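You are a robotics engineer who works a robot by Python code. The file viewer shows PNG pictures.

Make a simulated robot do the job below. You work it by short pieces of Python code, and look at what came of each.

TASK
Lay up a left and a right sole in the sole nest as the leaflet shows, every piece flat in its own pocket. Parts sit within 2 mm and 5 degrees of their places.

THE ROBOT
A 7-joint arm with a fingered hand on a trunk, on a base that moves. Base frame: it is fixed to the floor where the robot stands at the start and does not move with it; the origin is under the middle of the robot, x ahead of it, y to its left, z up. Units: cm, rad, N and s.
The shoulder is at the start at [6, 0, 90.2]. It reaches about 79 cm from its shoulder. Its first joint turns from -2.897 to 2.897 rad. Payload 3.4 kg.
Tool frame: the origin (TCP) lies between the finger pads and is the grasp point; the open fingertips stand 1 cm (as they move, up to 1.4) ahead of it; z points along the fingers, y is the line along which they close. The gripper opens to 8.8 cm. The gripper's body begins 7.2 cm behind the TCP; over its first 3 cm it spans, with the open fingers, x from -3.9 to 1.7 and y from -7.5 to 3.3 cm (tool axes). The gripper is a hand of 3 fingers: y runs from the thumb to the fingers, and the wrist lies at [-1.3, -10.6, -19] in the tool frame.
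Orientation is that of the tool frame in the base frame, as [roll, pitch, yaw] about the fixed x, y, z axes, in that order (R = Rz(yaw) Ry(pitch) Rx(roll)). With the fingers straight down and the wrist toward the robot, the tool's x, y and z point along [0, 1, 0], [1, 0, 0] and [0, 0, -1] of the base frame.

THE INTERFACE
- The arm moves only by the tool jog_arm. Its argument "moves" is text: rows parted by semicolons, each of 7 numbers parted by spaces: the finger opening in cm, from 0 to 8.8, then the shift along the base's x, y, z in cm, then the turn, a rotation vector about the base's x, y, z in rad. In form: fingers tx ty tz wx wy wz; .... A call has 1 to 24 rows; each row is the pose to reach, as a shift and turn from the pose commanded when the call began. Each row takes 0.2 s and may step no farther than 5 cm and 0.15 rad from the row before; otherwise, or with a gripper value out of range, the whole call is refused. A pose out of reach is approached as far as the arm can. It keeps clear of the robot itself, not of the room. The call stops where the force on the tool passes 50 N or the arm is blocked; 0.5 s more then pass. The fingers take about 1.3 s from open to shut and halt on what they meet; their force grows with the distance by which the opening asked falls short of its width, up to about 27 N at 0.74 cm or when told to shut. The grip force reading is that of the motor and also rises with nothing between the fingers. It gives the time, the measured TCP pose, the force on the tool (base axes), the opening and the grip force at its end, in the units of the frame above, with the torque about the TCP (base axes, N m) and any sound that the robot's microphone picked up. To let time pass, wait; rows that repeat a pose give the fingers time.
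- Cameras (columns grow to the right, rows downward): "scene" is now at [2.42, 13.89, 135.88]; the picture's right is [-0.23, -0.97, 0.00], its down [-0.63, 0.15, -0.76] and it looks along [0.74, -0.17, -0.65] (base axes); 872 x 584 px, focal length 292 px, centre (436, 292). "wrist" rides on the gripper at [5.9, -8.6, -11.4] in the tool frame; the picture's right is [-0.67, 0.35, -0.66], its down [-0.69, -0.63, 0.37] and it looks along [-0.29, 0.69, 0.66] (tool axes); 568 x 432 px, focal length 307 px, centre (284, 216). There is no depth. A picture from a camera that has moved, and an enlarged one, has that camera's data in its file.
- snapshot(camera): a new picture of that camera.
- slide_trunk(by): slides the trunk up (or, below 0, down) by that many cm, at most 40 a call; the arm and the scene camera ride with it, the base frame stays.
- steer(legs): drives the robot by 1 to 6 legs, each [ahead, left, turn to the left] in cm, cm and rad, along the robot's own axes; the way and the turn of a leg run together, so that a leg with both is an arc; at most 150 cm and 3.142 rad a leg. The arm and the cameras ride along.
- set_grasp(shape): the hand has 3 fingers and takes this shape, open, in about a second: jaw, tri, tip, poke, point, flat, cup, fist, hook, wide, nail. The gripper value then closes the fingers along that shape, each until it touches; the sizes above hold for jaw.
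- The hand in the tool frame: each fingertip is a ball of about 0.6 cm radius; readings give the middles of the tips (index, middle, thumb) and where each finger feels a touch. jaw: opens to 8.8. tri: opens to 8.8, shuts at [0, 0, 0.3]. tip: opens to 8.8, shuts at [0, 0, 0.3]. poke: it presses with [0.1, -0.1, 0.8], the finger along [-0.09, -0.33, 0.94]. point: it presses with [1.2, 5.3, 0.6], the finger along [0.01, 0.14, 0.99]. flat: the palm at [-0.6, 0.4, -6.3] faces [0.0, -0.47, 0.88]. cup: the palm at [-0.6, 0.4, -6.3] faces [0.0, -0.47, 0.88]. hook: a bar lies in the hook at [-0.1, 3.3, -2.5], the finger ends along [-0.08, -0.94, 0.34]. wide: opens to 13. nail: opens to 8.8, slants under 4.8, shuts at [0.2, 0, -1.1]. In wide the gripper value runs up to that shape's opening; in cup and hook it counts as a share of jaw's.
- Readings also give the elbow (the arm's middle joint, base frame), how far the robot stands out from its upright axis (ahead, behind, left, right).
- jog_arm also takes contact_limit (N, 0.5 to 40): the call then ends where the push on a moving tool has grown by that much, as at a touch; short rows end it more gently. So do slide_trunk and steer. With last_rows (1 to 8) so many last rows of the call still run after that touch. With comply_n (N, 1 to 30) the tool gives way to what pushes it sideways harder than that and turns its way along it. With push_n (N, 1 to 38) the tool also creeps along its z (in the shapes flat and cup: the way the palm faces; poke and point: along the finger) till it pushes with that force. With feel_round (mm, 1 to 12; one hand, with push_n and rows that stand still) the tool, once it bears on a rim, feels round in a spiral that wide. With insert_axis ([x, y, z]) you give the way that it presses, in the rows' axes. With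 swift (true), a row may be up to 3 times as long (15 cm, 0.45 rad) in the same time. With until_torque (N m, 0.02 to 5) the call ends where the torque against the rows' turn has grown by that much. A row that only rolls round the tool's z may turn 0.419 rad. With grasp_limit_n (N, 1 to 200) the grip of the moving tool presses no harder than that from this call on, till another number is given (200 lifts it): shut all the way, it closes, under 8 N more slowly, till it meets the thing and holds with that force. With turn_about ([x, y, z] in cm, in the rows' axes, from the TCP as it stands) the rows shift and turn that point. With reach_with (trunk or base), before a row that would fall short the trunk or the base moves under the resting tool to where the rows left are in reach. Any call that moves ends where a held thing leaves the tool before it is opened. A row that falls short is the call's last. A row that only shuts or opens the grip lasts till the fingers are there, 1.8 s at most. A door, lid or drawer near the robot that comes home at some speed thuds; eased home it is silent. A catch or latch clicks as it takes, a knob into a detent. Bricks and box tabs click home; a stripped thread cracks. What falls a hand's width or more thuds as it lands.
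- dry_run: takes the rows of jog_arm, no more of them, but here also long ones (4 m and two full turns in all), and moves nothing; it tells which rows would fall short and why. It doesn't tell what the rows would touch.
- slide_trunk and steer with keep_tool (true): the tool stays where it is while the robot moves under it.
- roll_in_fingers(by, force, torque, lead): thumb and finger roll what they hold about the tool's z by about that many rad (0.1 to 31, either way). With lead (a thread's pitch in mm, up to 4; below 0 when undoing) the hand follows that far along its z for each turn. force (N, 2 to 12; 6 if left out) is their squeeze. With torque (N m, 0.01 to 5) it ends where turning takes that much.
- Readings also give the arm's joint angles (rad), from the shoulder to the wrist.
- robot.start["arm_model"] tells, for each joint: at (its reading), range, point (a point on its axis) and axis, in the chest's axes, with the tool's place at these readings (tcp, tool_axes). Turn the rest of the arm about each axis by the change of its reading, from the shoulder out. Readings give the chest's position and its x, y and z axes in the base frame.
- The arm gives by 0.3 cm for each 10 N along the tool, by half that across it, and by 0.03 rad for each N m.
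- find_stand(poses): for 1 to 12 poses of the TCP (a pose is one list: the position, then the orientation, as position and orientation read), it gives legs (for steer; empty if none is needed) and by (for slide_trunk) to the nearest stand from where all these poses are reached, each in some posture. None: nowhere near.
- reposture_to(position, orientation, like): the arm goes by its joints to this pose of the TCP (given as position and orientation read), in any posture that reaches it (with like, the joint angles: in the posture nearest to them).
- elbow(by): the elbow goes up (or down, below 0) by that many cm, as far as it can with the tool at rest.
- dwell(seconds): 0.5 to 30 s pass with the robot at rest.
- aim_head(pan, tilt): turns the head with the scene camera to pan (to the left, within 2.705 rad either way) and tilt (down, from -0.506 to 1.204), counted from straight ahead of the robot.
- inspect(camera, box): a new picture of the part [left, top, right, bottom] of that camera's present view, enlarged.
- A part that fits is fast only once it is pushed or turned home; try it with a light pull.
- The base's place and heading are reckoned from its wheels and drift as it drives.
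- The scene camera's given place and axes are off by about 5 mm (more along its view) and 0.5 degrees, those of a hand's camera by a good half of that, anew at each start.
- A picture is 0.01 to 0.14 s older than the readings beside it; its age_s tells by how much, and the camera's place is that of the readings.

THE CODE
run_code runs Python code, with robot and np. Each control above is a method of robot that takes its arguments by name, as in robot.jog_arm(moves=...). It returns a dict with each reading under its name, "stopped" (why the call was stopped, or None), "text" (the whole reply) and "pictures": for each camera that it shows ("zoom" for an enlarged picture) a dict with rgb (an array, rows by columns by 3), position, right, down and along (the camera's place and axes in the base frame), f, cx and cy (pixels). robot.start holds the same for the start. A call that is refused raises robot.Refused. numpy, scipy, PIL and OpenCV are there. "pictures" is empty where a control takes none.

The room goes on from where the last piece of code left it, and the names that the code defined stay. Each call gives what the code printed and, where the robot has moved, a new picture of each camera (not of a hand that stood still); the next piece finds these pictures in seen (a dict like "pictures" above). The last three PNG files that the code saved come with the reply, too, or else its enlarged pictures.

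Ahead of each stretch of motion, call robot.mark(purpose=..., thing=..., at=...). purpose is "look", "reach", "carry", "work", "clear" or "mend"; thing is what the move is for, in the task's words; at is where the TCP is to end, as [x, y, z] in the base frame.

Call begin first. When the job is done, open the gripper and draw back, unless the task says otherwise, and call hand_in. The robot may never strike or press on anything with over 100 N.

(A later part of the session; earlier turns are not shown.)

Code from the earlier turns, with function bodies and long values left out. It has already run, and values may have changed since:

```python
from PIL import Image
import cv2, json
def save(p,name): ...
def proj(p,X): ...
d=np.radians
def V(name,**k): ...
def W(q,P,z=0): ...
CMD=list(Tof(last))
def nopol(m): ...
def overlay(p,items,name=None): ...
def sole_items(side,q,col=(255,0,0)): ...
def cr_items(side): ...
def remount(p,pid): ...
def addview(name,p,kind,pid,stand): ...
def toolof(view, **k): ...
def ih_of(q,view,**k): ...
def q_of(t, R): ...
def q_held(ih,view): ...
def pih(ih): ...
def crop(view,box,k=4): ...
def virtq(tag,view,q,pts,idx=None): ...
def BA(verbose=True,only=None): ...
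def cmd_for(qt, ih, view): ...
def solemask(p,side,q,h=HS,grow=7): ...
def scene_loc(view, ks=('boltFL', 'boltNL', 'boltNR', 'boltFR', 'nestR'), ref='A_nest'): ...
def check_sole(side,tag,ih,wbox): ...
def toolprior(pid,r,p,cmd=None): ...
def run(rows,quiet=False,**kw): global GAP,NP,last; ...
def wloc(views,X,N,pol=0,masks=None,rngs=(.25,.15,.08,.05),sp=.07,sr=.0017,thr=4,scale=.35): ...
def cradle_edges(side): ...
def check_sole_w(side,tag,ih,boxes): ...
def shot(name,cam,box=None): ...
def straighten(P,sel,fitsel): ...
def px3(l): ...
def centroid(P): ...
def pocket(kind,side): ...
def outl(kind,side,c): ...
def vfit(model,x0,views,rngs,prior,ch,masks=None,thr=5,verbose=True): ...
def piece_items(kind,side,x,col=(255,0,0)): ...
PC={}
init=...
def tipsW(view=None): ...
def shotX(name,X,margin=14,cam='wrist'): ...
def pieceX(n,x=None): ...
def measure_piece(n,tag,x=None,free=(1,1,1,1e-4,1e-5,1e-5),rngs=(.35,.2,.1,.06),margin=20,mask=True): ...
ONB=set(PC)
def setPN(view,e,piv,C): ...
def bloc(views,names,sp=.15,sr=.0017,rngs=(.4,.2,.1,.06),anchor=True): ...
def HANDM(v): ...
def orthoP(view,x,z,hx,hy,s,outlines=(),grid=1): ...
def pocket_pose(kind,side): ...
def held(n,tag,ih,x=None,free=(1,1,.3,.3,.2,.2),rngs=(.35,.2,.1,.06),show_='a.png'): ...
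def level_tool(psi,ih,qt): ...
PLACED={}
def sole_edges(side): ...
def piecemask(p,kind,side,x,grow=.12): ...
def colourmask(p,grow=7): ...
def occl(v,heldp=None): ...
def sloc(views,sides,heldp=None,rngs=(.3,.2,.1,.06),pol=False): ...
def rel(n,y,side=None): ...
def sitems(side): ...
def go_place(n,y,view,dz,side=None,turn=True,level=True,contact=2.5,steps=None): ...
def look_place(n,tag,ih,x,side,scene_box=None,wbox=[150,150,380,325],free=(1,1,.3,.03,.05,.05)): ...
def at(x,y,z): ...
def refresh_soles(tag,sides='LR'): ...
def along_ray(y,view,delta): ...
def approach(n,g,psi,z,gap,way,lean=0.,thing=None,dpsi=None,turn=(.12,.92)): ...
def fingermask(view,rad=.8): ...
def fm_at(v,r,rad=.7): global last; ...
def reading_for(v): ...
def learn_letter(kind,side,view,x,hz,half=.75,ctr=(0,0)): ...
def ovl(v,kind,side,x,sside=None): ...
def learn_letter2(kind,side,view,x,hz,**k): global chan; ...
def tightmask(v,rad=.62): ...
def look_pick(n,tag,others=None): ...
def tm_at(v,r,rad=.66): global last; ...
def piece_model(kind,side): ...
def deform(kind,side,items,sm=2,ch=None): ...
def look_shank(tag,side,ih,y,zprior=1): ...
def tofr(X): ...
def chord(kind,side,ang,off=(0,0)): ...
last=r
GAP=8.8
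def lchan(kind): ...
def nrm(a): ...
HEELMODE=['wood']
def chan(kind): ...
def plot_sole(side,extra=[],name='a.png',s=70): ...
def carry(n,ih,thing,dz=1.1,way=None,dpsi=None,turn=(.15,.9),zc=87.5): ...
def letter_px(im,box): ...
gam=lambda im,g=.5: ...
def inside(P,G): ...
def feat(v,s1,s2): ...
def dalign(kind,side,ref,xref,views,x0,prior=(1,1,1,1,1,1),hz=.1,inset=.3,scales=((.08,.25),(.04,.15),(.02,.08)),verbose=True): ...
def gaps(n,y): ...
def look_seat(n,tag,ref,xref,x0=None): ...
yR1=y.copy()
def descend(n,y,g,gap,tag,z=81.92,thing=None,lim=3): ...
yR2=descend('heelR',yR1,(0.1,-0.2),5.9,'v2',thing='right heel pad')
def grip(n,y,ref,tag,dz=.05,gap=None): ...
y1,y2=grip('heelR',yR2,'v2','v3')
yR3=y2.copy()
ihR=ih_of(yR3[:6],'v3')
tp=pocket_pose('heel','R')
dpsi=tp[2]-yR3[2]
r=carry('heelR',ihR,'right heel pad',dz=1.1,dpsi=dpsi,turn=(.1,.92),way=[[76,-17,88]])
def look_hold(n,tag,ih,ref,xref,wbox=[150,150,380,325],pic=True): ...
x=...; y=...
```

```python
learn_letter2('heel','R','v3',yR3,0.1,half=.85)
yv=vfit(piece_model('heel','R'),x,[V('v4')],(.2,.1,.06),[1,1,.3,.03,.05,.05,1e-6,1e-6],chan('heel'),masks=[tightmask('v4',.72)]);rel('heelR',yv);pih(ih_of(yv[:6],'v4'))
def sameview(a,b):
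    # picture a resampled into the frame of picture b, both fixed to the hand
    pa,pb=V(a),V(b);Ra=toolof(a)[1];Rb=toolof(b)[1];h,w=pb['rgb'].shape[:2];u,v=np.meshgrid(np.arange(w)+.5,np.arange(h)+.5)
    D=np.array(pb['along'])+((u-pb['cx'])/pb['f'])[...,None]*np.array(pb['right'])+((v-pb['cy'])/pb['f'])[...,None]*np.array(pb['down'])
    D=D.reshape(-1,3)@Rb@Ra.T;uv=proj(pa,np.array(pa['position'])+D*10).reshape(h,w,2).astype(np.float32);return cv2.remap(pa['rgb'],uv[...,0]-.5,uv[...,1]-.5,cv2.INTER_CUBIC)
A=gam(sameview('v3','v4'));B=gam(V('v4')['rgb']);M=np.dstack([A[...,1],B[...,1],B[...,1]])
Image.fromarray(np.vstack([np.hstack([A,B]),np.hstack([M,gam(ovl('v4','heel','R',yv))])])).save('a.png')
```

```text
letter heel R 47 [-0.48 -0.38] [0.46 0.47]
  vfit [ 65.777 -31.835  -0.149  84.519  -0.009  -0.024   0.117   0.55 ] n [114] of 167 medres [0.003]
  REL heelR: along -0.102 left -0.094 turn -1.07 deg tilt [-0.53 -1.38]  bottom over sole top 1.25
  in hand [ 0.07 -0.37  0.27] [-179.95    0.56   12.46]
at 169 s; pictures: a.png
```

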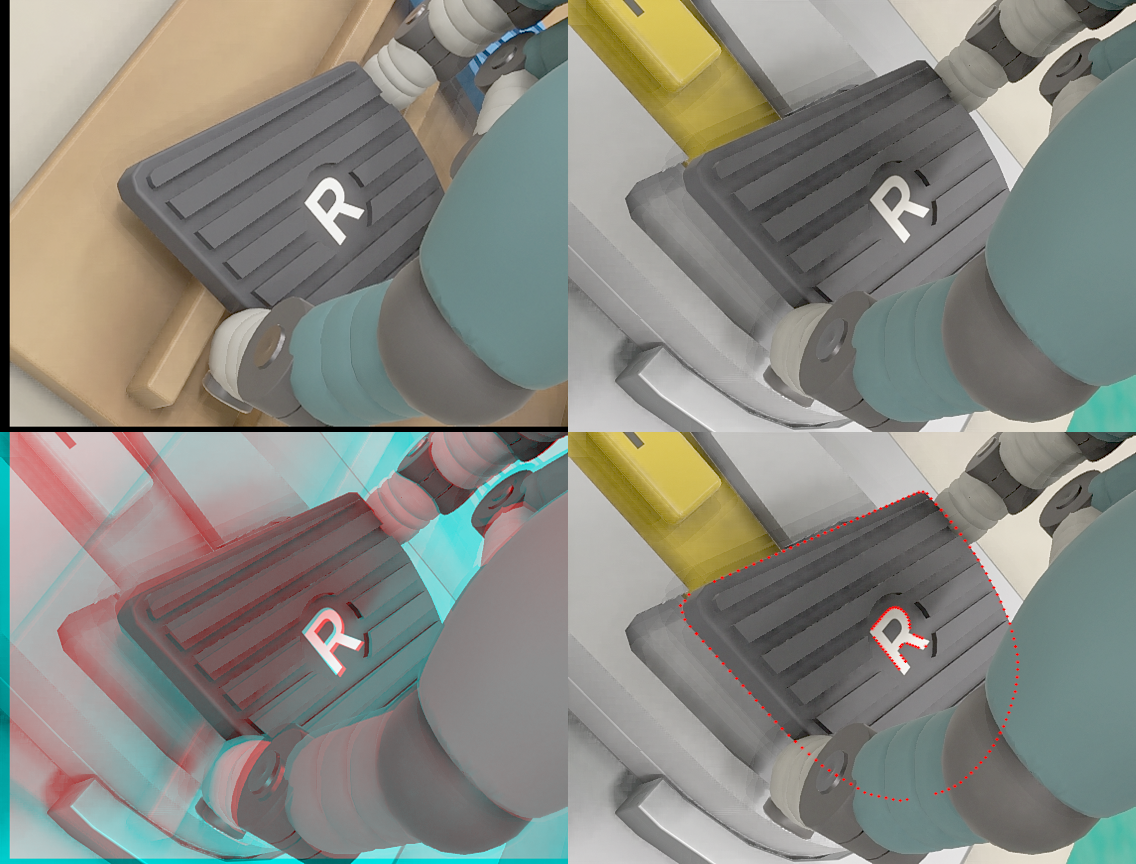

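```python
ym=(y+yv)/2;ihR=ih_of(ym[:6],'v4');yR4=ym.copy();rel('heelR',ym)
r=go_place('heelR',ym,'v4',0.85,contact=2.5,steps=((.6,.35),(1,.75),(1,1)))
x,y=look_hold('heelR','v5',ihR,'v4',yR4)
```

```text
REL heelR: along -0.116 left -0.121 turn -1.12 deg tilt [-0.17 -0.38]  bottom over sole top 1.22
  shift [ 0.14  0.1  -0.  ] turn [0.17 0.38 1.12]
stopped=None; time_s=170.4; position=[66.05, -32.06, 83.89]; orientation=[3.129, -0.004, 0.088]; force=[0.7, -0.4, 1.0]; ft_torque=[-0.02, -0.03, 0.0]; finger_gap=4.74; grasp_force=5.1; fingertips=[[-0.01, 2.81, 0.23], [-0.75, -0.17, -4.84], [-0.02, -3.15, 0.32]]; joint angles=[0.892, 0.042, -0.667, 2.089, -0.468, 0.438, 0.731]; robot x, y, heading=[44.13, 5.43, 0.43]; chest position=[44.13, 5.43, 90.13]
   meas-cmd [ 0.   -0.05  0.09] [-4.79 -0.09  5.34] elbow [52.15, 4.24, 115.78] touch [[0.14, 2.47, 0.3], None, [-0.07, -2.59, 0.33]]
  fit [-0.002  0.003  0.005  0.     0.    -0.   ] n [455, 101] of 728 medres [0.003, 0.004]
  sloc v5f [-0.1  -0.06  0.14] [0.71 0.06 0.08]
  REL heelR: along 0.117 left 0.026 turn 0.01 deg tilt [-0.32  0.12]  bottom over sole top 0.38
  dalign [ 65.959 -31.735  -0.112  83.64   -0.015   0.005] corr [0.944] n [9641]
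  REL heelR: along 0.065 left 0.029 turn 1.08 deg tilt [-0.84  0.27]  bottom over sole top 0.37
  in hand [ 0.   -0.36  0.31] [179.72  -0.56  11.44]
at 170 s; pictures: scene, wrist, a.png
```

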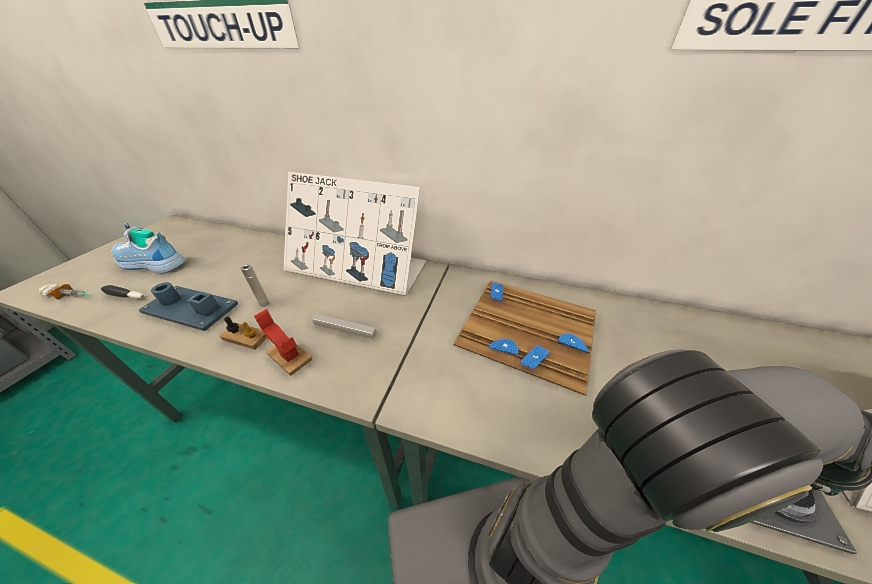

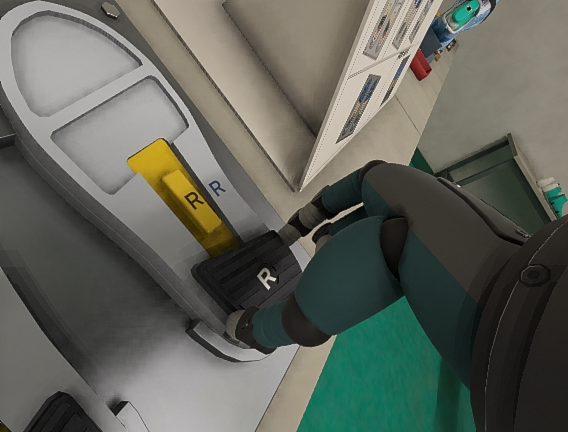

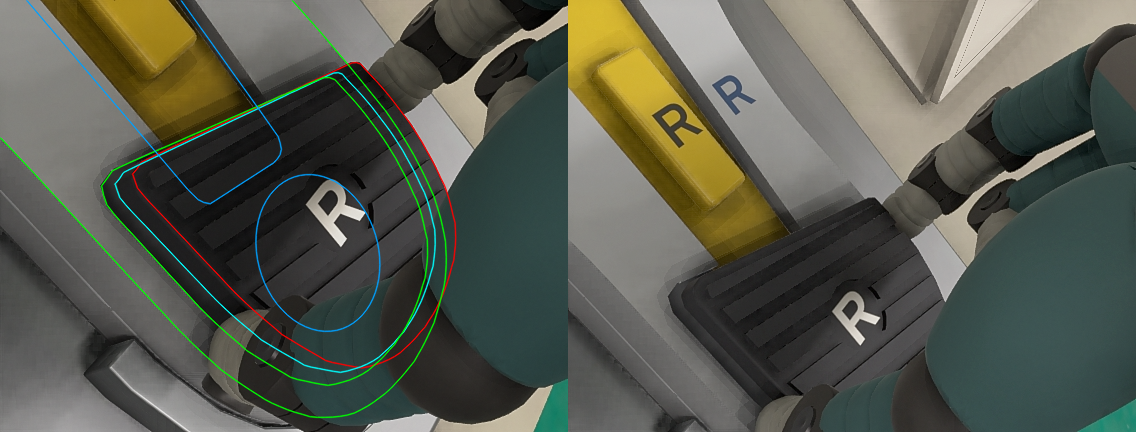

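```python
yR5=y.copy();ihR=ih_of(y[:6],'v5');ym=y.copy();ym[2]-=d(.2);ym[4:6]*=.5
r=go_place('heelR',ym,'v5',0.16,contact=2.,steps=((1,.5),(1,1)))
x,y=look_hold('heelR','v6',ihR,'v5',yR5)
```

```text
shift [-0.07 -0.02 -0.  ] turn [ 0.42 -0.14 -0.88]
stopped=None; time_s=171.1; position=[66.05, -31.91, 83.68]; orientation=[3.139, -0.009, 0.074]; force=[0.2, 1.2, 0.3]; ft_torque=[0.01, -0.01, 0.04]; finger_gap=4.75; grasp_force=4.8; fingertips=[[-0.01, 2.81, 0.23], [-0.75, -0.17, -4.84], [-0.02, -3.15, 0.32]]; joint angles=[0.897, 0.049, -0.668, 2.084, -0.445, 0.443, 0.726]; robot x, y, heading=[44.13, 5.43, 0.43]; chest position=[44.13, 5.43, 90.13]
   meas-cmd [0.08 0.12 0.04] [-1.78 -1.9   6.68] elbow [52.51, 4.11, 116.07] touch [[0.15, 2.49, 0.38], None, [-0.09, -2.71, 0.24]]
  fit [-0.001  0.001  0.004  0.     0.     0.   ] n [446, 101] of 728 medres [0.003, 0.005]
  sloc v6f [-0.09 -0.08  0.15] [0.5  0.33 4.5 ]
  REL heelR: along -0.001 left 0.011 turn 0.43 deg tilt [-0.32  0.06]  bottom over sole top 0.23
  dalign [ 65.888 -31.745  -0.122  83.498  -0.005   0.002] corr [0.964] n [9638]
  REL heelR: along -0.004 left 0.010 turn 0.48 deg tilt [-0.29  0.1 ]  bottom over sole top 0.23
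  in hand [ 0.   -0.36  0.31] [179.74  -0.6   11.38]
at 171 s; pictures: scene, wrist, a.png
```

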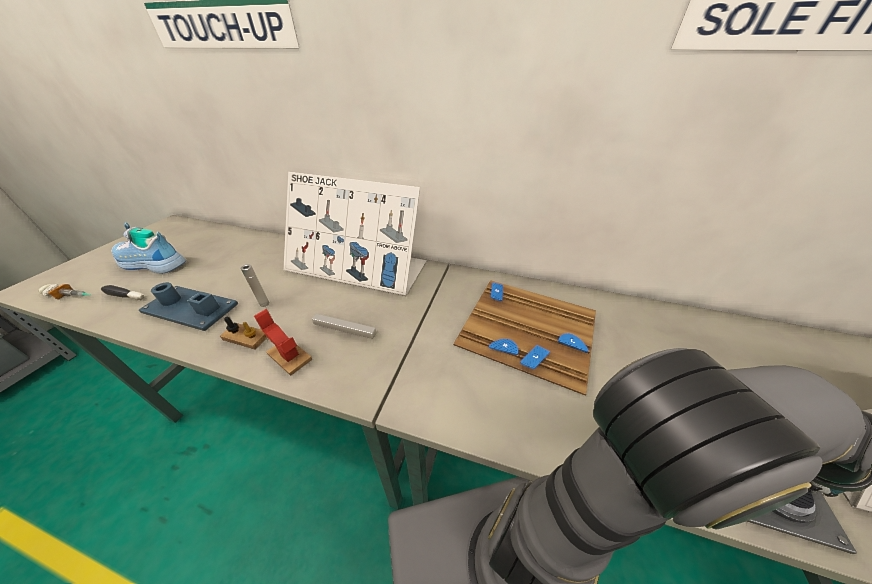

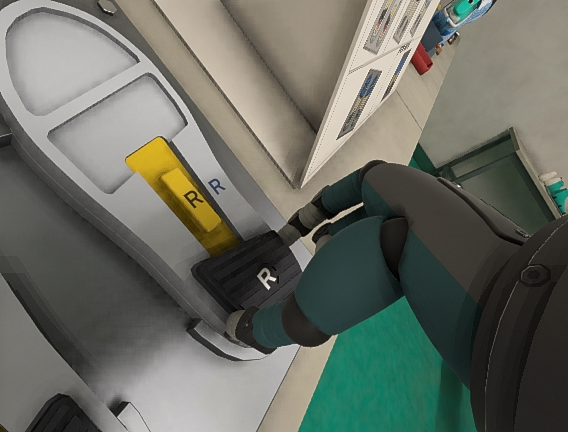

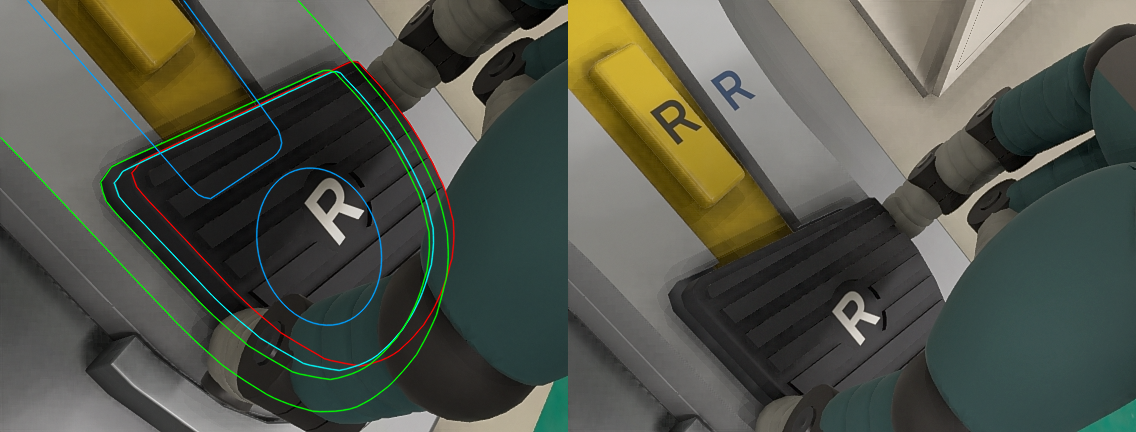

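```python
yR6=y.copy()
robot.mark(purpose='clear',thing='right heel pad',at=[float(v) for v in CMD[0]])
r=run([(5.25,CMD[0].copy(),CMD[1])])
y=look_seat('heelR','v7','v6',yR6);gaps('heelR',y)
```

```text
stopped=None; time_s=172.0; position=[66.03, -31.91, 83.64]; orientation=[3.139, -0.011, 0.072]; force=[-0.1, -0.9, 0.3]; ft_torque=[0.0, 0.03, 0.0]; finger_gap=5.33; grasp_force=0.1; fingertips=[[-0.03, 3.09, 0.31], [-0.75, -0.17, -4.84], [0.0, -3.23, 0.34]]; joint angles=[0.897, 0.049, -0.668, 2.084, -0.443, 0.443, 0.726]; robot x, y, heading=[44.13, 5.43, 0.43]; chest position=[44.13, 5.43, 90.13]
   meas-cmd [0.06 0.12 0.  ] [-1.64 -3.89  4.68] elbow [52.51, 4.11, 116.07] touch [None, None, [0.01, -3.27, 0.9]]
  fit [-0.003  0.001  0.003  0.001 -0.     0.   ] n [431, 99] of 728 medres [0.003, 0.002]
  sloc v7f [-0.13 -0.08  0.13] [ 2.89 -1.41  0.15]
  dalign [ 65.903 -31.781  -0.117  82.97    0.009   0.01 ] corr [0.937] n [9579]
  REL heelR: along 0.015 left -0.024 turn 0.81 deg tilt [0.53 0.58]  bottom over sole top -0.30
    [ 2.  -0.9] over edge -0.10 height over sole top -0.33
    [2.3 0. ] over edge -0.11 height over sole top -0.32
    [2.5 0.9] over edge -0.12 height over sole top -0.32
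    [2.7 1.8] over edge -0.14 height over sole top -0.31
    [2.6 2.6] over edge -0.11 height over sole top -0.31
    [1.7 2.6] over edge -0.11 height over sole top -0.30
    [0.8 2.5] over edge -0.12 height over sole top -0.29
    [-0.1  2.4] over edge -0.13 height over sole top -0.28
    [-0.9  2.2] over edge -0.14 height over sole top -0.27
    [-1.8  1.9] over edge -0.14 height over sole top -0.27
    [-2.4  1.2] over edge -0.14 height over sole top -0.27
    [-2.7  0.3] over edge -0.13 height over sole top -0.27
    [-2.7 -0.6] over edge -0.13 height over sole top -0.28
    [-2.5 -1.5] over edge -0.12 height over sole top -0.28
    [-1.9 -2.2] over edge -0.10 height over sole top -0.30
    [-1.1 -2.6] over edge -0.10 height over sole top -0.31
    [-0.2 -2.7] over edge -0.10 height over sole top -0.32
    [ 0.7 -2.8] over edge -0.10 height over sole top -0.33
    [ 1.5 -2.6] over edge -0.09 height over sole top -0.34
    [ 1.8 -1.7] over edge -0.09 height over sole top -0.33
at 172 s; pictures: scene, wrist, a.png
```

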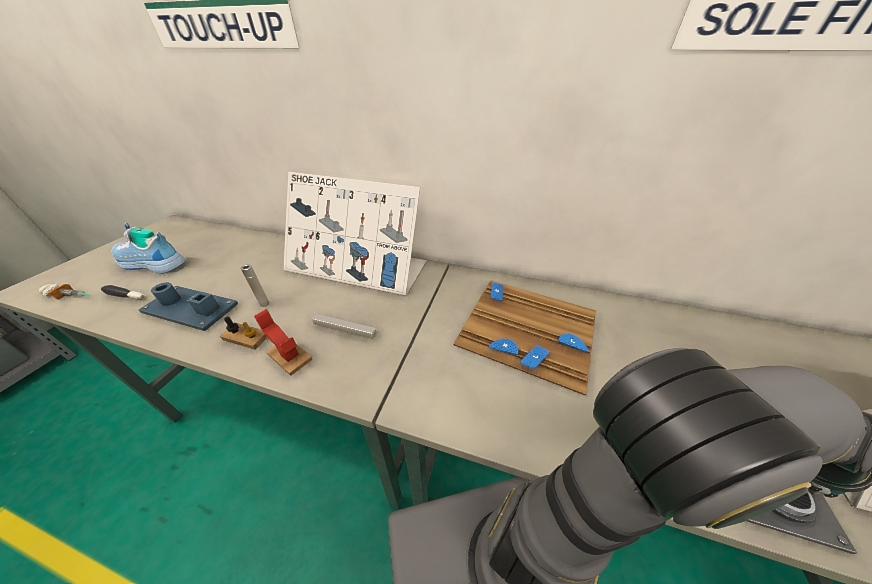

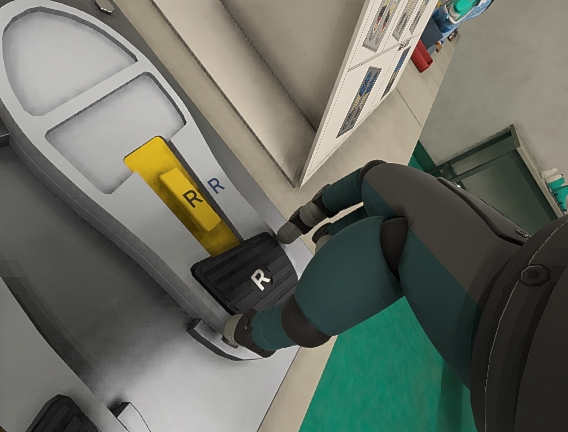

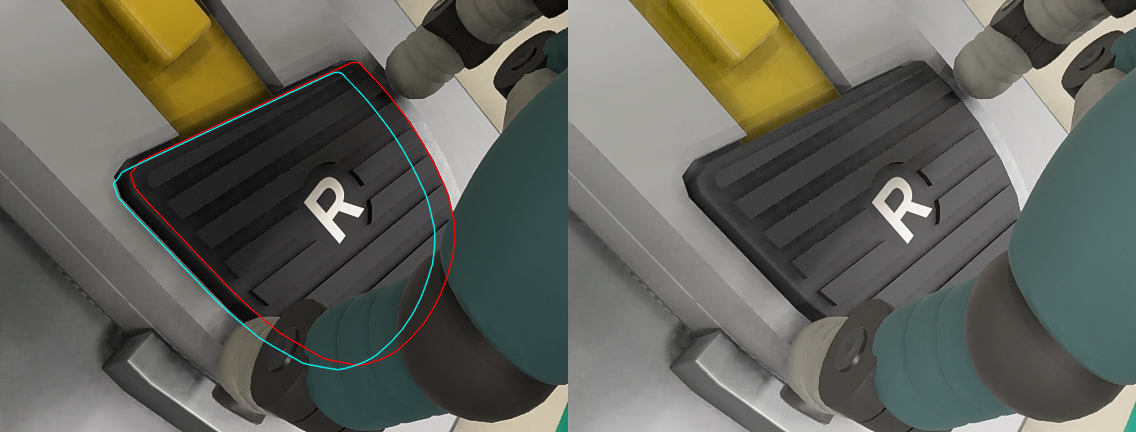

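```python
tp=pocket_pose('heel','R');PLACED['heel','R']=np.array([y[0],y[1],y[2],tp[3]+.25,0,0,.117,.55]);ONB-={'heelL','heelR'}
for a in (-88,-91,-94,-97,-100): print(a,chord('fore','L',d(a)))
PC['foreL'][6:8]=[.1,.55]
psi=PC['foreL'][2]+d(-94);print(np.degrees(psi))
g=tuple(chord('fore','L',d(-94))[0])
r=approach('foreL',g,psi,84.0,7.5,[[71,-22,88.5],[81,-3,88]],thing='left forefoot pad',turn=(.2,.92))
if r and not r['stopped']: y=look_pick('foreL','w1')
```

```text
-88 (array([ 0.  , -0.08]), np.float64(6.691500463827548), np.float64(-7.0), np.float64(5.9))
-91 (array([-0.  , -0.07]), np.float64(6.684775488692967), np.float64(-5.4), np.float64(7.4))
-94 (array([-0.  , -0.05]), np.float64(6.693218756403763), np.float64(-2.9), np.float64(9.4))
-97 (array([-0.  , -0.03]), np.float64(6.723262027114202), np.float64(-0.1), np.float64(11.3))
-100 (array([-0.  , -0.01]), np.float64(6.769626822457955), np.float64(2.9), np.float64(11.6))
-22.69898890996474
rows 17
DRY every row is in reach
fingertips at the last pose, as now bent (base frame): [[88.0, 3.7, 83.8], [84.6, 4.3, 88.9], [82.1, 6.1, 83.8]]
stopped=None; time_s=175.8; position=[84.98, 4.81, 84.19]; orientation=[3.136, 0.0, 1.174]; force=[0.5, -0.6, 0.4]; ft_torque=[0.03, 0.01, -0.02]; finger_gap=7.37; grasp_force=0.0; fingertips=[[0.03, 4.33, 0.26], [-0.63, -0.32, -3.99], [0.01, -4.46, 0.24]]; joint angles=[0.354, -0.258, -0.075, 2.374, -0.576, 0.482, 0.836]; robot x, y, heading=[44.13, 5.43, 0.43]; chest position=[44.14, 5.47, 90.13]
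   meas-cmd [-0.12 -0.01  0.19] [-2.16 -5.16 -0.62] elbow [46.32, 7.36, 116.36] touch None
  vfit [85.039  4.937  1.236 81.66  -0.    -0.     0.1    0.55 ] n [124] of 133 medres [0.007]
  piece minus known [-0.02  0.1 ] -0.46 tool [85.05  4.83 84.07] cmd [85.1   4.82 84.  ]
at 176 s; pictures: scene, wrist, a.png
```

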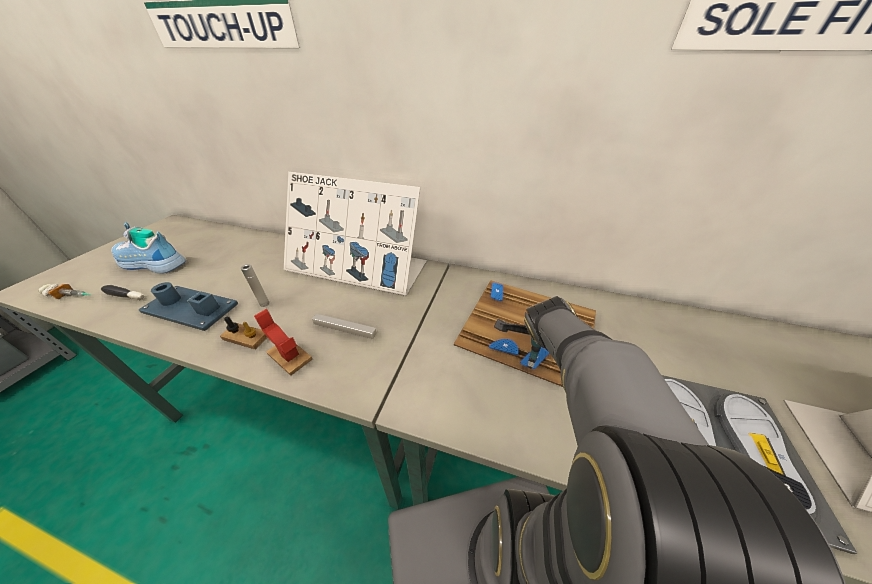

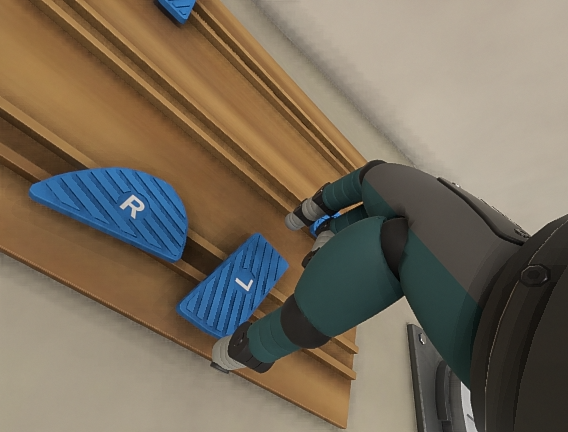

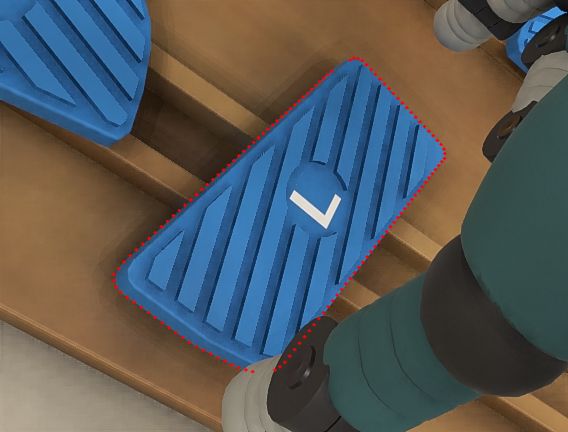

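```python
yF1=y.copy()
yF2=descend('foreL',yF1,g,7.5,'w2',z=81.9,thing='left forefoot pad')
```

```text
target [85.13  4.88 81.9 ] from [85.05  4.83 84.07]
stopped=None; time_s=177.2; position=[85.17, 4.95, 81.86]; orientation=[3.137, 0.0, 1.174]; force=[0.2, -0.4, -0.8]; ft_torque=[0.03, -0.02, 0.01]; finger_gap=7.37; grasp_force=0.1; fingertips=[[0.03, 4.33, 0.26], [-0.63, -0.32, -3.99], [0.01, -4.46, 0.24]]; joint angles=[0.389, -0.206, -0.044, 2.405, -0.654, 0.405, 0.929]; robot x, y, heading=[44.13, 5.43, 0.43]; chest position=[44.14, 5.47, 90.13]
   meas-cmd [ 0.04  0.07 -0.04] [-1.77 -4.24 -0.62] elbow [47.68, 7.66, 116.62] touch None
  vfit [84.938  4.975  1.238 81.66  -0.    -0.     0.1    0.55 ] n [91] of 133 medres [0.008]
  in hand [-0.01 -0.23  0.24] [-179.71   -0.04   -3.69]
  chord centre in tool [-0.01 -0.19  0.24] tips mid [ 0.02 -0.06  0.  ]
at 177 s; pictures: scene, wrist, a.png
```

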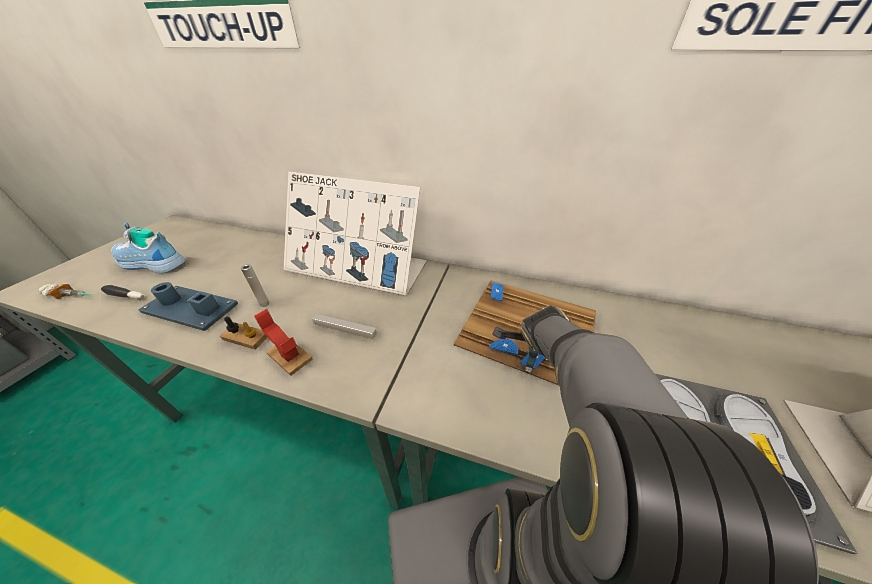

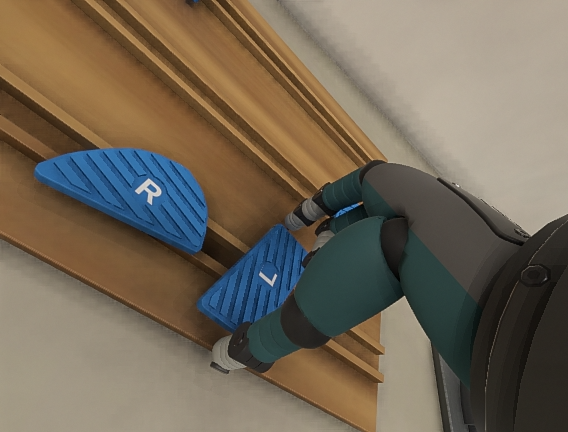

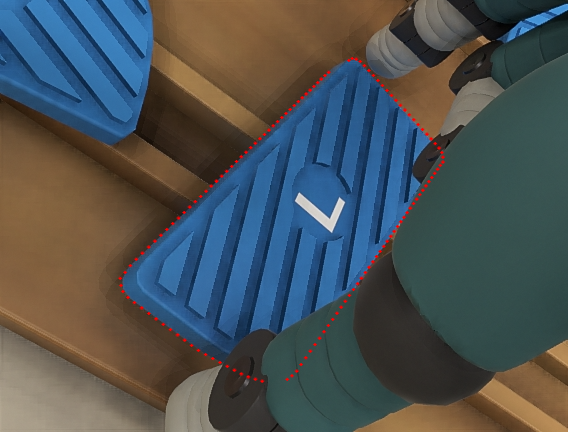

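```python
y1,y2=grip('foreL',yF2,'w2','w3',dz=0.0)
```

```text
stopped=None; time_s=178.5; position=[85.17, 4.94, 81.84]; orientation=[3.138, 0.001, 1.174]; force=[0.2, -0.3, 0.8]; ft_torque=[0.03, 0.06, 0.01]; finger_gap=6.52; grasp_force=4.5; fingertips=[[0.07, 3.67, 0.4], [-0.66, -0.29, -4.48], [-0.01, -3.75, 0.29]]; joint angles=[0.389, -0.206, -0.044, 2.405, -0.654, 0.405, 0.93]; robot x, y, heading=[44.13, 5.43, 0.43]; chest position=[44.14, 5.47, 90.13]
   meas-cmd [ 0.04  0.06 -0.06] [-2.31 -2.93 -0.62] elbow [47.68, 7.66, 116.62] touch [[0.02, 3.39, 0.32], None, [0.04, -3.44, 0.28]]
  vfit [85.073  4.901  1.23  81.66  -0.013  0.012  0.1    0.55 ] n [84] of 133 medres [0.006]
  in hand [-0.02 -0.08  0.24] [-179.37   -0.96   -3.26]
  dalign [85.003  4.969  1.229 81.802  0.021 -0.013] corr [0.945] n [10028]
  in hand [ 0.02 -0.17  0.09] [179.97   1.36  -3.16]
at 179 s; pictures: scene, wrist, a.png
```

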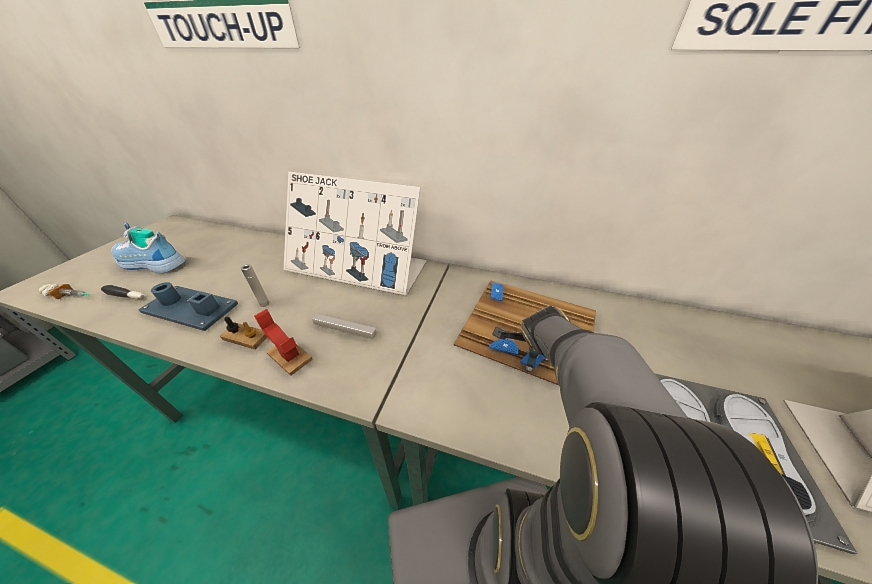

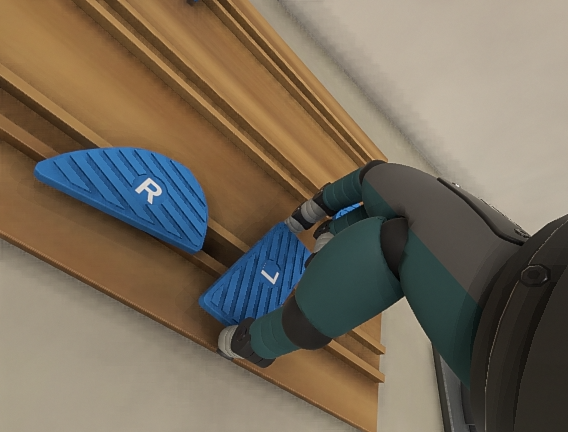

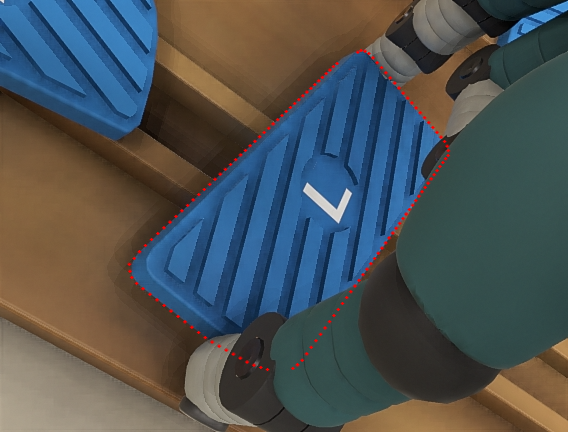

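```python
y0=y1.copy();y0[3]=81.70
yF3=dalign('fore','L','w2',yF2,['w3'],y0,prior=(1,1,1,1e-4,1,1));ihF=ih_of(yF3[:6],'w3');pih(ihF)
learn_letter2('fore','L','w3',yF3,0.1,half=.85)
r=carry('foreL',ihF,'left forefoot pad',dz=1.1,turn=(.12,.9))
if r and not r['stopped']: x,y=look_hold('foreL','w4',ihF,'w3',yF3)
yv=vfit(piece_model('fore','L'),x,[V('w4')],(.2,.1,.06),[1,1,.3,.03,.05,.05,1e-6,1e-6],chan('fore'),masks=[tightmask('w4',.72)]);rel('foreL',yv);pih(ih_of(yv[:6],'w4'))
```

```text
dalign [85.054  4.891  1.227 81.7    0.009 -0.009] corr [0.943] n [10016]
  in hand [-0.04 -0.1   0.2 ] [179.94   0.64  -3.07]
  letter fore L 39 [-0.45 -0.29] [0.53 0.43]
rows 17
DRY every row is in reach
fingertips at the last pose, as now bent (base frame): [[76.5, -25.5, 84.2], [76.3, -21.4, 89.0], [77.3, -18.0, 84.3]]
stopped=None; time_s=182.4; position=[76.83, -21.89, 84.55]; orientation=[3.14, 0.01, -0.113]; force=[-0.2, 1.0, 0.4]; ft_torque=[0.03, 0.0, 0.02]; finger_gap=6.2; grasp_force=4.9; fingertips=[[0.03, 3.66, 0.23], [-0.66, -0.26, -4.76], [0.0, -3.79, 0.21]]; joint angles=[0.787, 0.054, -0.255, 2.037, -0.752, 0.874, 1.517]; robot x, y, heading=[44.13, 5.43, 0.43]; chest position=[44.15, 5.44, 90.13]
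   meas-cmd [-0.02 -0.07 -0.02] [-2.16 -1.04  4.87] elbow [53.85, 5.36, 116.0] touch [[0.02, 3.35, 0.28], None, [0.12, -3.29, 0.2]]
  fit [ 0.001  0.004  0.007  0.    -0.     0.   ] n [324, 213] of 728 medres [0.005, 0.002]
  sloc w4f [-0.01 -0.03  0.15] [ 0.59 -0.17  6.63]
  REL foreL: along 0.019 left -0.035 turn 0.61 deg tilt [-0.1  -0.06]  bottom over sole top 1.26
  dalign [ 76.89  -21.792  -0.06   84.575  -0.001  -0.01 ] corr [0.87] n [10105]
  REL foreL: along 0.068 left -0.067 turn 0.25 deg tilt [-0.08 -0.55]  bottom over sole top 1.31
  in hand [ 0.01 -0.07  0.15] [-180.      1.14   -2.71]
  vfit [ 76.986 -21.694  -0.059  84.727   0.01   -0.026   0.1     0.55 ] n [121] of 172 medres [0.008]
  REL foreL: along 0.157 left 0.037 turn 0.30 deg tilt [ 0.59 -1.48]  bottom over sole top 1.46
  in hand [ 0.1  -0.17 -0.01] [-179.28    2.03   -2.75]
at 182 s; pictures: scene, wrist, a.png
```

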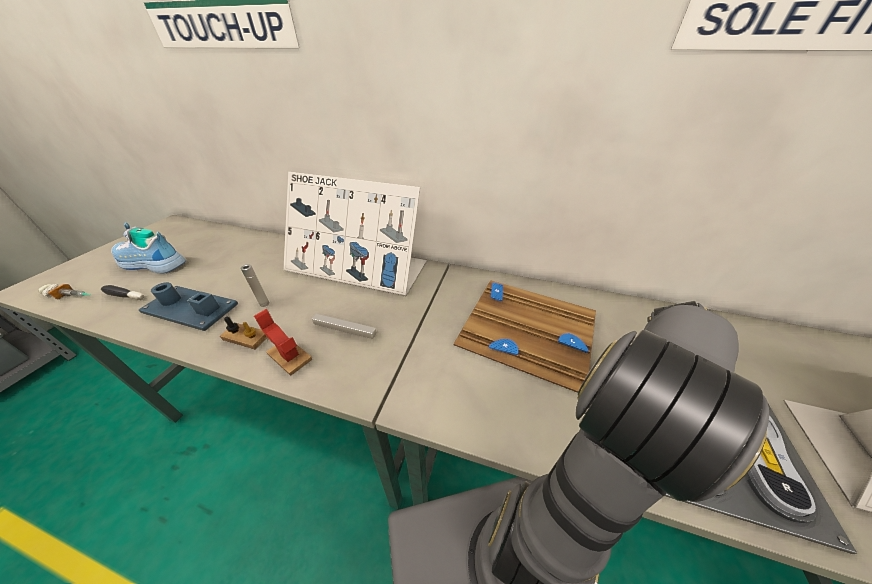

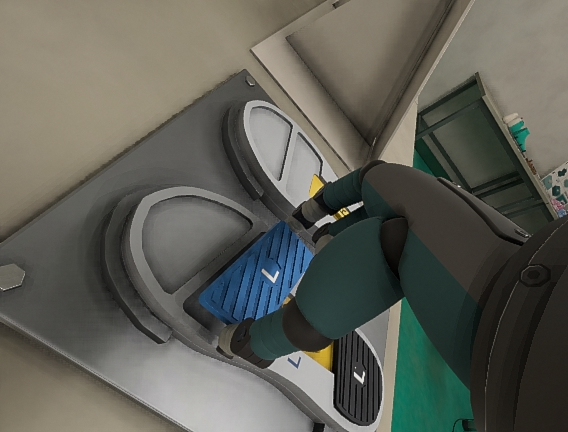

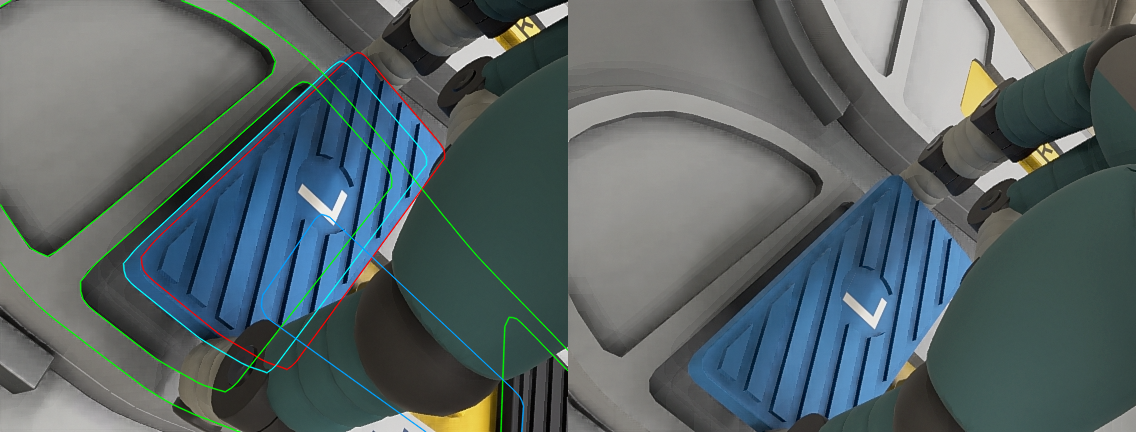

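```python
ym=.7*y+.3*yv;ihF=ih_of(ym[:6],'w4');yF4=ym.copy();rel('foreL',ym);pih(ihF)
r=go_place('foreL',ym,'w4',0.9,contact=2.5,steps=((.6,.35),(1,.75),(1,1)))
x,y=look_hold('foreL','w5',ihF,'w4',yF4)
```

```text
REL foreL: along 0.094 left -0.036 turn 0.27 deg tilt [ 0.12 -0.83]  bottom over sole top 1.35
  in hand [ 0.04 -0.1   0.1 ] [-179.78    1.41   -2.72]
  shift [-0.09  0.04  0.  ] turn [-0.12  0.83 -0.27]
stopped=None; time_s=183.6; position=[76.81, -21.8, 83.61]; orientation=[3.135, 0.026, -0.122]; force=[0.9, -0.4, 1.0]; ft_torque=[0.03, 0.01, 0.01]; finger_gap=6.15; grasp_force=5.3; fingertips=[[0.03, 3.66, 0.23], [-0.66, -0.26, -4.76], [0.0, -3.79, 0.21]]; joint angles=[0.784, 0.075, -0.257, 2.047, -0.77, 0.867, 1.548]; robot x, y, heading=[44.13, 5.43, 0.43]; chest position=[44.15, 5.44, 90.14]
   meas-cmd [ 0.05 -0.02 -0.06] [-3.08  0.93  0.67] elbow [54.2, 5.25, 115.97] touch [[0.01, 3.39, 0.36], None, [0.12, -3.4, 0.31]]
  fit [ 0.001  0.003  0.005  0.001 -0.001  0.   ] n [321, 229] of 728 medres [0.004, 0.002]
  sloc w5f [-0.08 -0.06  0.09] [ 1.64 -2.02  6.34]
  REL foreL: along -0.058 left -0.033 turn -0.29 deg tilt [-0.02 -0.02]  bottom over sole top 0.38
  dalign [ 76.769 -21.747  -0.069  83.647  -0.     -0.001] corr [0.994] n [10243]
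  REL foreL: along -0.056 left -0.031 turn -0.29 deg tilt [-0.01 -0.03]  bottom over sole top 0.38
  in hand [ 0.04 -0.1   0.1 ] [-179.77    1.42   -2.71]
at 184 s; pictures: scene, wrist, a.png
```

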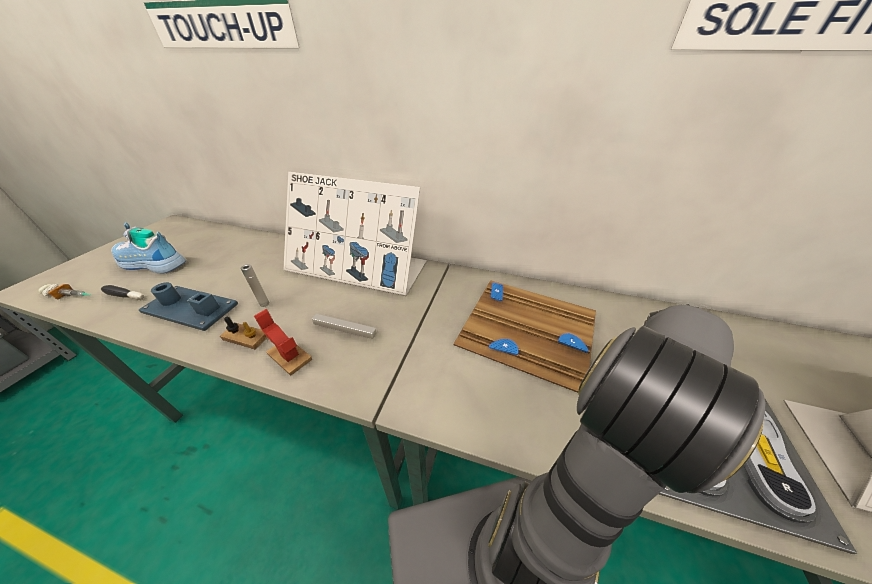

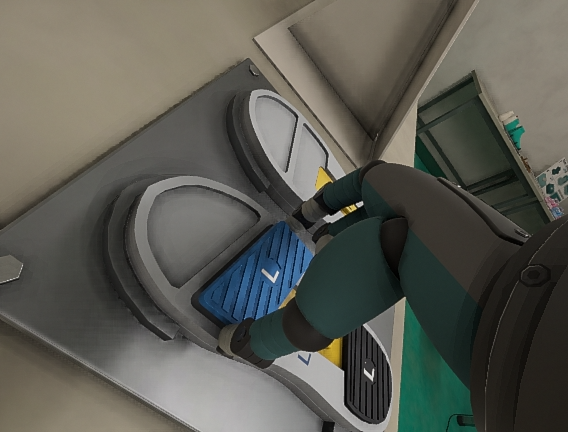

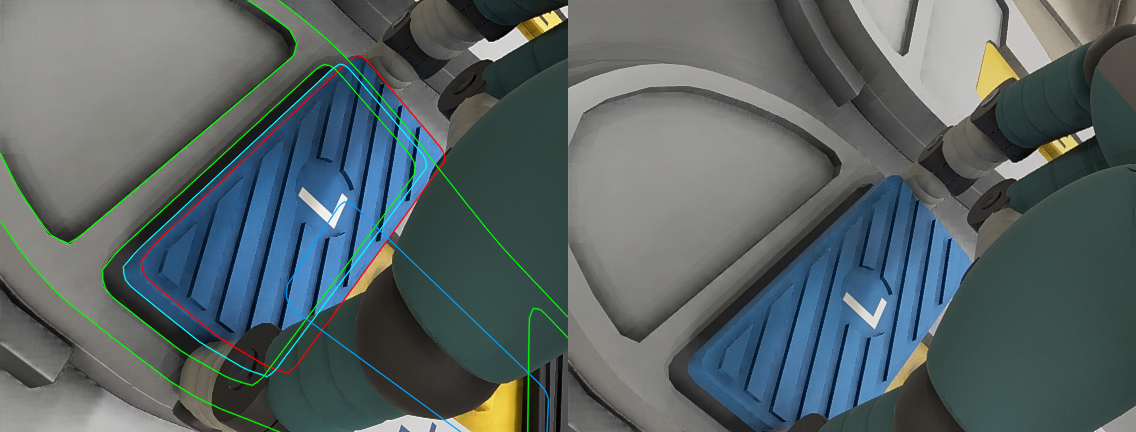

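```python
yF5=y.copy();ihF=ih_of(y[:6],'w5')
r=go_place('foreL',y,'w5',0.03,contact=2.,steps=((1,1),))
x,y=look_hold('foreL','w6',ihF,'w5',yF5)
dv,da=rel('foreL',y)
def letgo(n,gap,tag,ref,xref,thing):
    global r
    robot.mark(purpose='clear',thing=thing,at=[float(v) for v in CMD[0]])
    r=run([(gap,CMD[0].copy(),CMD[1])])
    y=look_seat(n,tag,ref,xref);gaps(n,y);return y
if np.abs(dv).max()<.04 and abs(da)<d(.6):
    yF6=y.copy();y=letgo('foreL',6.9,'w7','w6',yF6,'left forefoot pad')
```

```text
shift [0.06 0.03 0.  ] turn [0.01 0.03 0.29]
stopped=None; time_s=184.2; position=[76.85, -21.79, 83.61]; orientation=[3.137, 0.024, -0.116]; force=[-0.4, -0.9, 0.1]; ft_torque=[0.06, -0.02, -0.03]; finger_gap=6.15; grasp_force=4.9; fingertips=[[0.03, 3.66, 0.23], [-0.66, -0.26, -4.76], [0.0, -3.79, 0.21]]; joint angles=[0.784, 0.075, -0.257, 2.049, -0.77, 0.862, 1.543]; robot x, y, heading=[44.13, 5.43, 0.43]; chest position=[44.14, 5.44, 90.13]
   meas-cmd [ 0.03 -0.04 -0.03] [-1.54 -1.86  1.5 ] elbow [54.2, 5.25, 115.97] touch [[0.06, 3.37, 0.28], None, [0.06, -3.36, 0.26]]
  fit [ 0.001  0.002  0.004  0.    -0.     0.   ] n [316, 230] of 728 medres [0.005, 0.002]
  sloc w6f [-0.08 -0.08  0.1 ] [ 0.64 -0.07  5.49]
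  REL foreL: along 0.007 left -0.027 turn 0.02 deg tilt [ 0.03 -0.08]  bottom over sole top 0.34
  dalign [ 76.826 -21.744  -0.061  83.622   0.001  -0.001] corr [0.997] n [10254]
  REL foreL: along 0.001 left -0.024 turn 0.17 deg tilt [ 0.08 -0.05]  bottom over sole top 0.35
  in hand [ 0.03 -0.1   0.09] [-179.73    1.39   -2.86]
  REL foreL: along 0.001 left -0.024 turn 0.17 deg tilt [ 0.08 -0.05]  bottom over sole top 0.35
stopped=None; time_s=185.1; position=[76.84, -21.7, 83.54]; orientation=[3.137, 0.022, -0.114]; force=[-0.8, 1.2, 0.5]; ft_torque=[0.0, 0.0, -0.02]; finger_gap=6.84; grasp_force=0.0; fingertips=[[-0.02, 4.07, 0.34], [-0.66, -0.26, -4.76], [-0.07, -4.22, 0.1]]; joint angles=[0.784, 0.073, -0.257, 2.049, -0.77, 0.86, 1.541]; robot x, y, heading=[44.13, 5.43, 0.43]; chest position=[44.15, 5.44, 90.13]
   meas-cmd [ 0.02  0.05 -0.1 ] [-1.77 -3.84  3.49] elbow [54.2, 5.25, 115.97] touch None
  fit [ 0.002  0.003  0.007  0.001 -0.     0.   ] n [298, 179] of 728 medres [0.004, 0.003]
  sloc w7f [-0.06 -0.09  0.12] [1.84 0.16 7.45]
  dalign [ 76.852 -21.753  -0.077  82.981   0.005   0.008] corr [0.978] n [10534]
  REL foreL: along 0.028 left -0.031 turn -0.72 deg tilt [0.29 0.44]  bottom over sole top -0.29
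    [2.5 3.1] over edge -0.06 height over sole top -0.30
    [1.8 3.4] over edge -0.15 height over sole top -0.29
    [0.9 3.4] over edge -0.14 height over sole top -0.28
    [-0.1  3.3] over edge -0.14 height over sole top -0.27
    [-0.9  3.1] over edge -0.16 height over sole top -0.27
    [-1.1  2.2] over edge -0.15 height over sole top -0.27
    [-1.4  1.3] over edge -0.14 height over sole top -0.27
    [-1.6  0.5] over edge -0.13 height over sole top -0.28
    [-1.9 -0.4] over edge -0.12 height over sole top -0.28
    [-2.1 -1.3] over edge -0.11 height over sole top -0.28
    [-2.3 -2.1] over edge -0.10 height over sole top -0.28
    [-2.5 -3. ] over edge -0.09 height over sole top -0.28
    [-1.7 -3.3] over edge -0.09 height over sole top -0.29
    [-0.8 -3.4] over edge -0.08 height over sole top -0.30
    [ 0.1 -3.5] over edge -0.07 height over sole top -0.31
    [ 0.8 -3.1] over edge -0.10 height over sole top -0.31
    [ 1.1 -2.3] over edge -0.09 height over sole top -0.31
    [ 1.3 -1.4] over edge -0.08 height over sole top -0.31
    [ 1.6 -0.5] over edge -0.07 height over sole top -0.30
    [1.8 0.3] over edge -0.06 height over sole top -0.30
    [2.1 1.2] over edge -0.05 height over sole top -0.30
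    [2.3 2.1] over edge -0.04 height over sole top -0.30
    [2.5 3. ] over edge -0.04 height over sole top -0.30
at 185 s; pictures: scene, wrist, a.png
```

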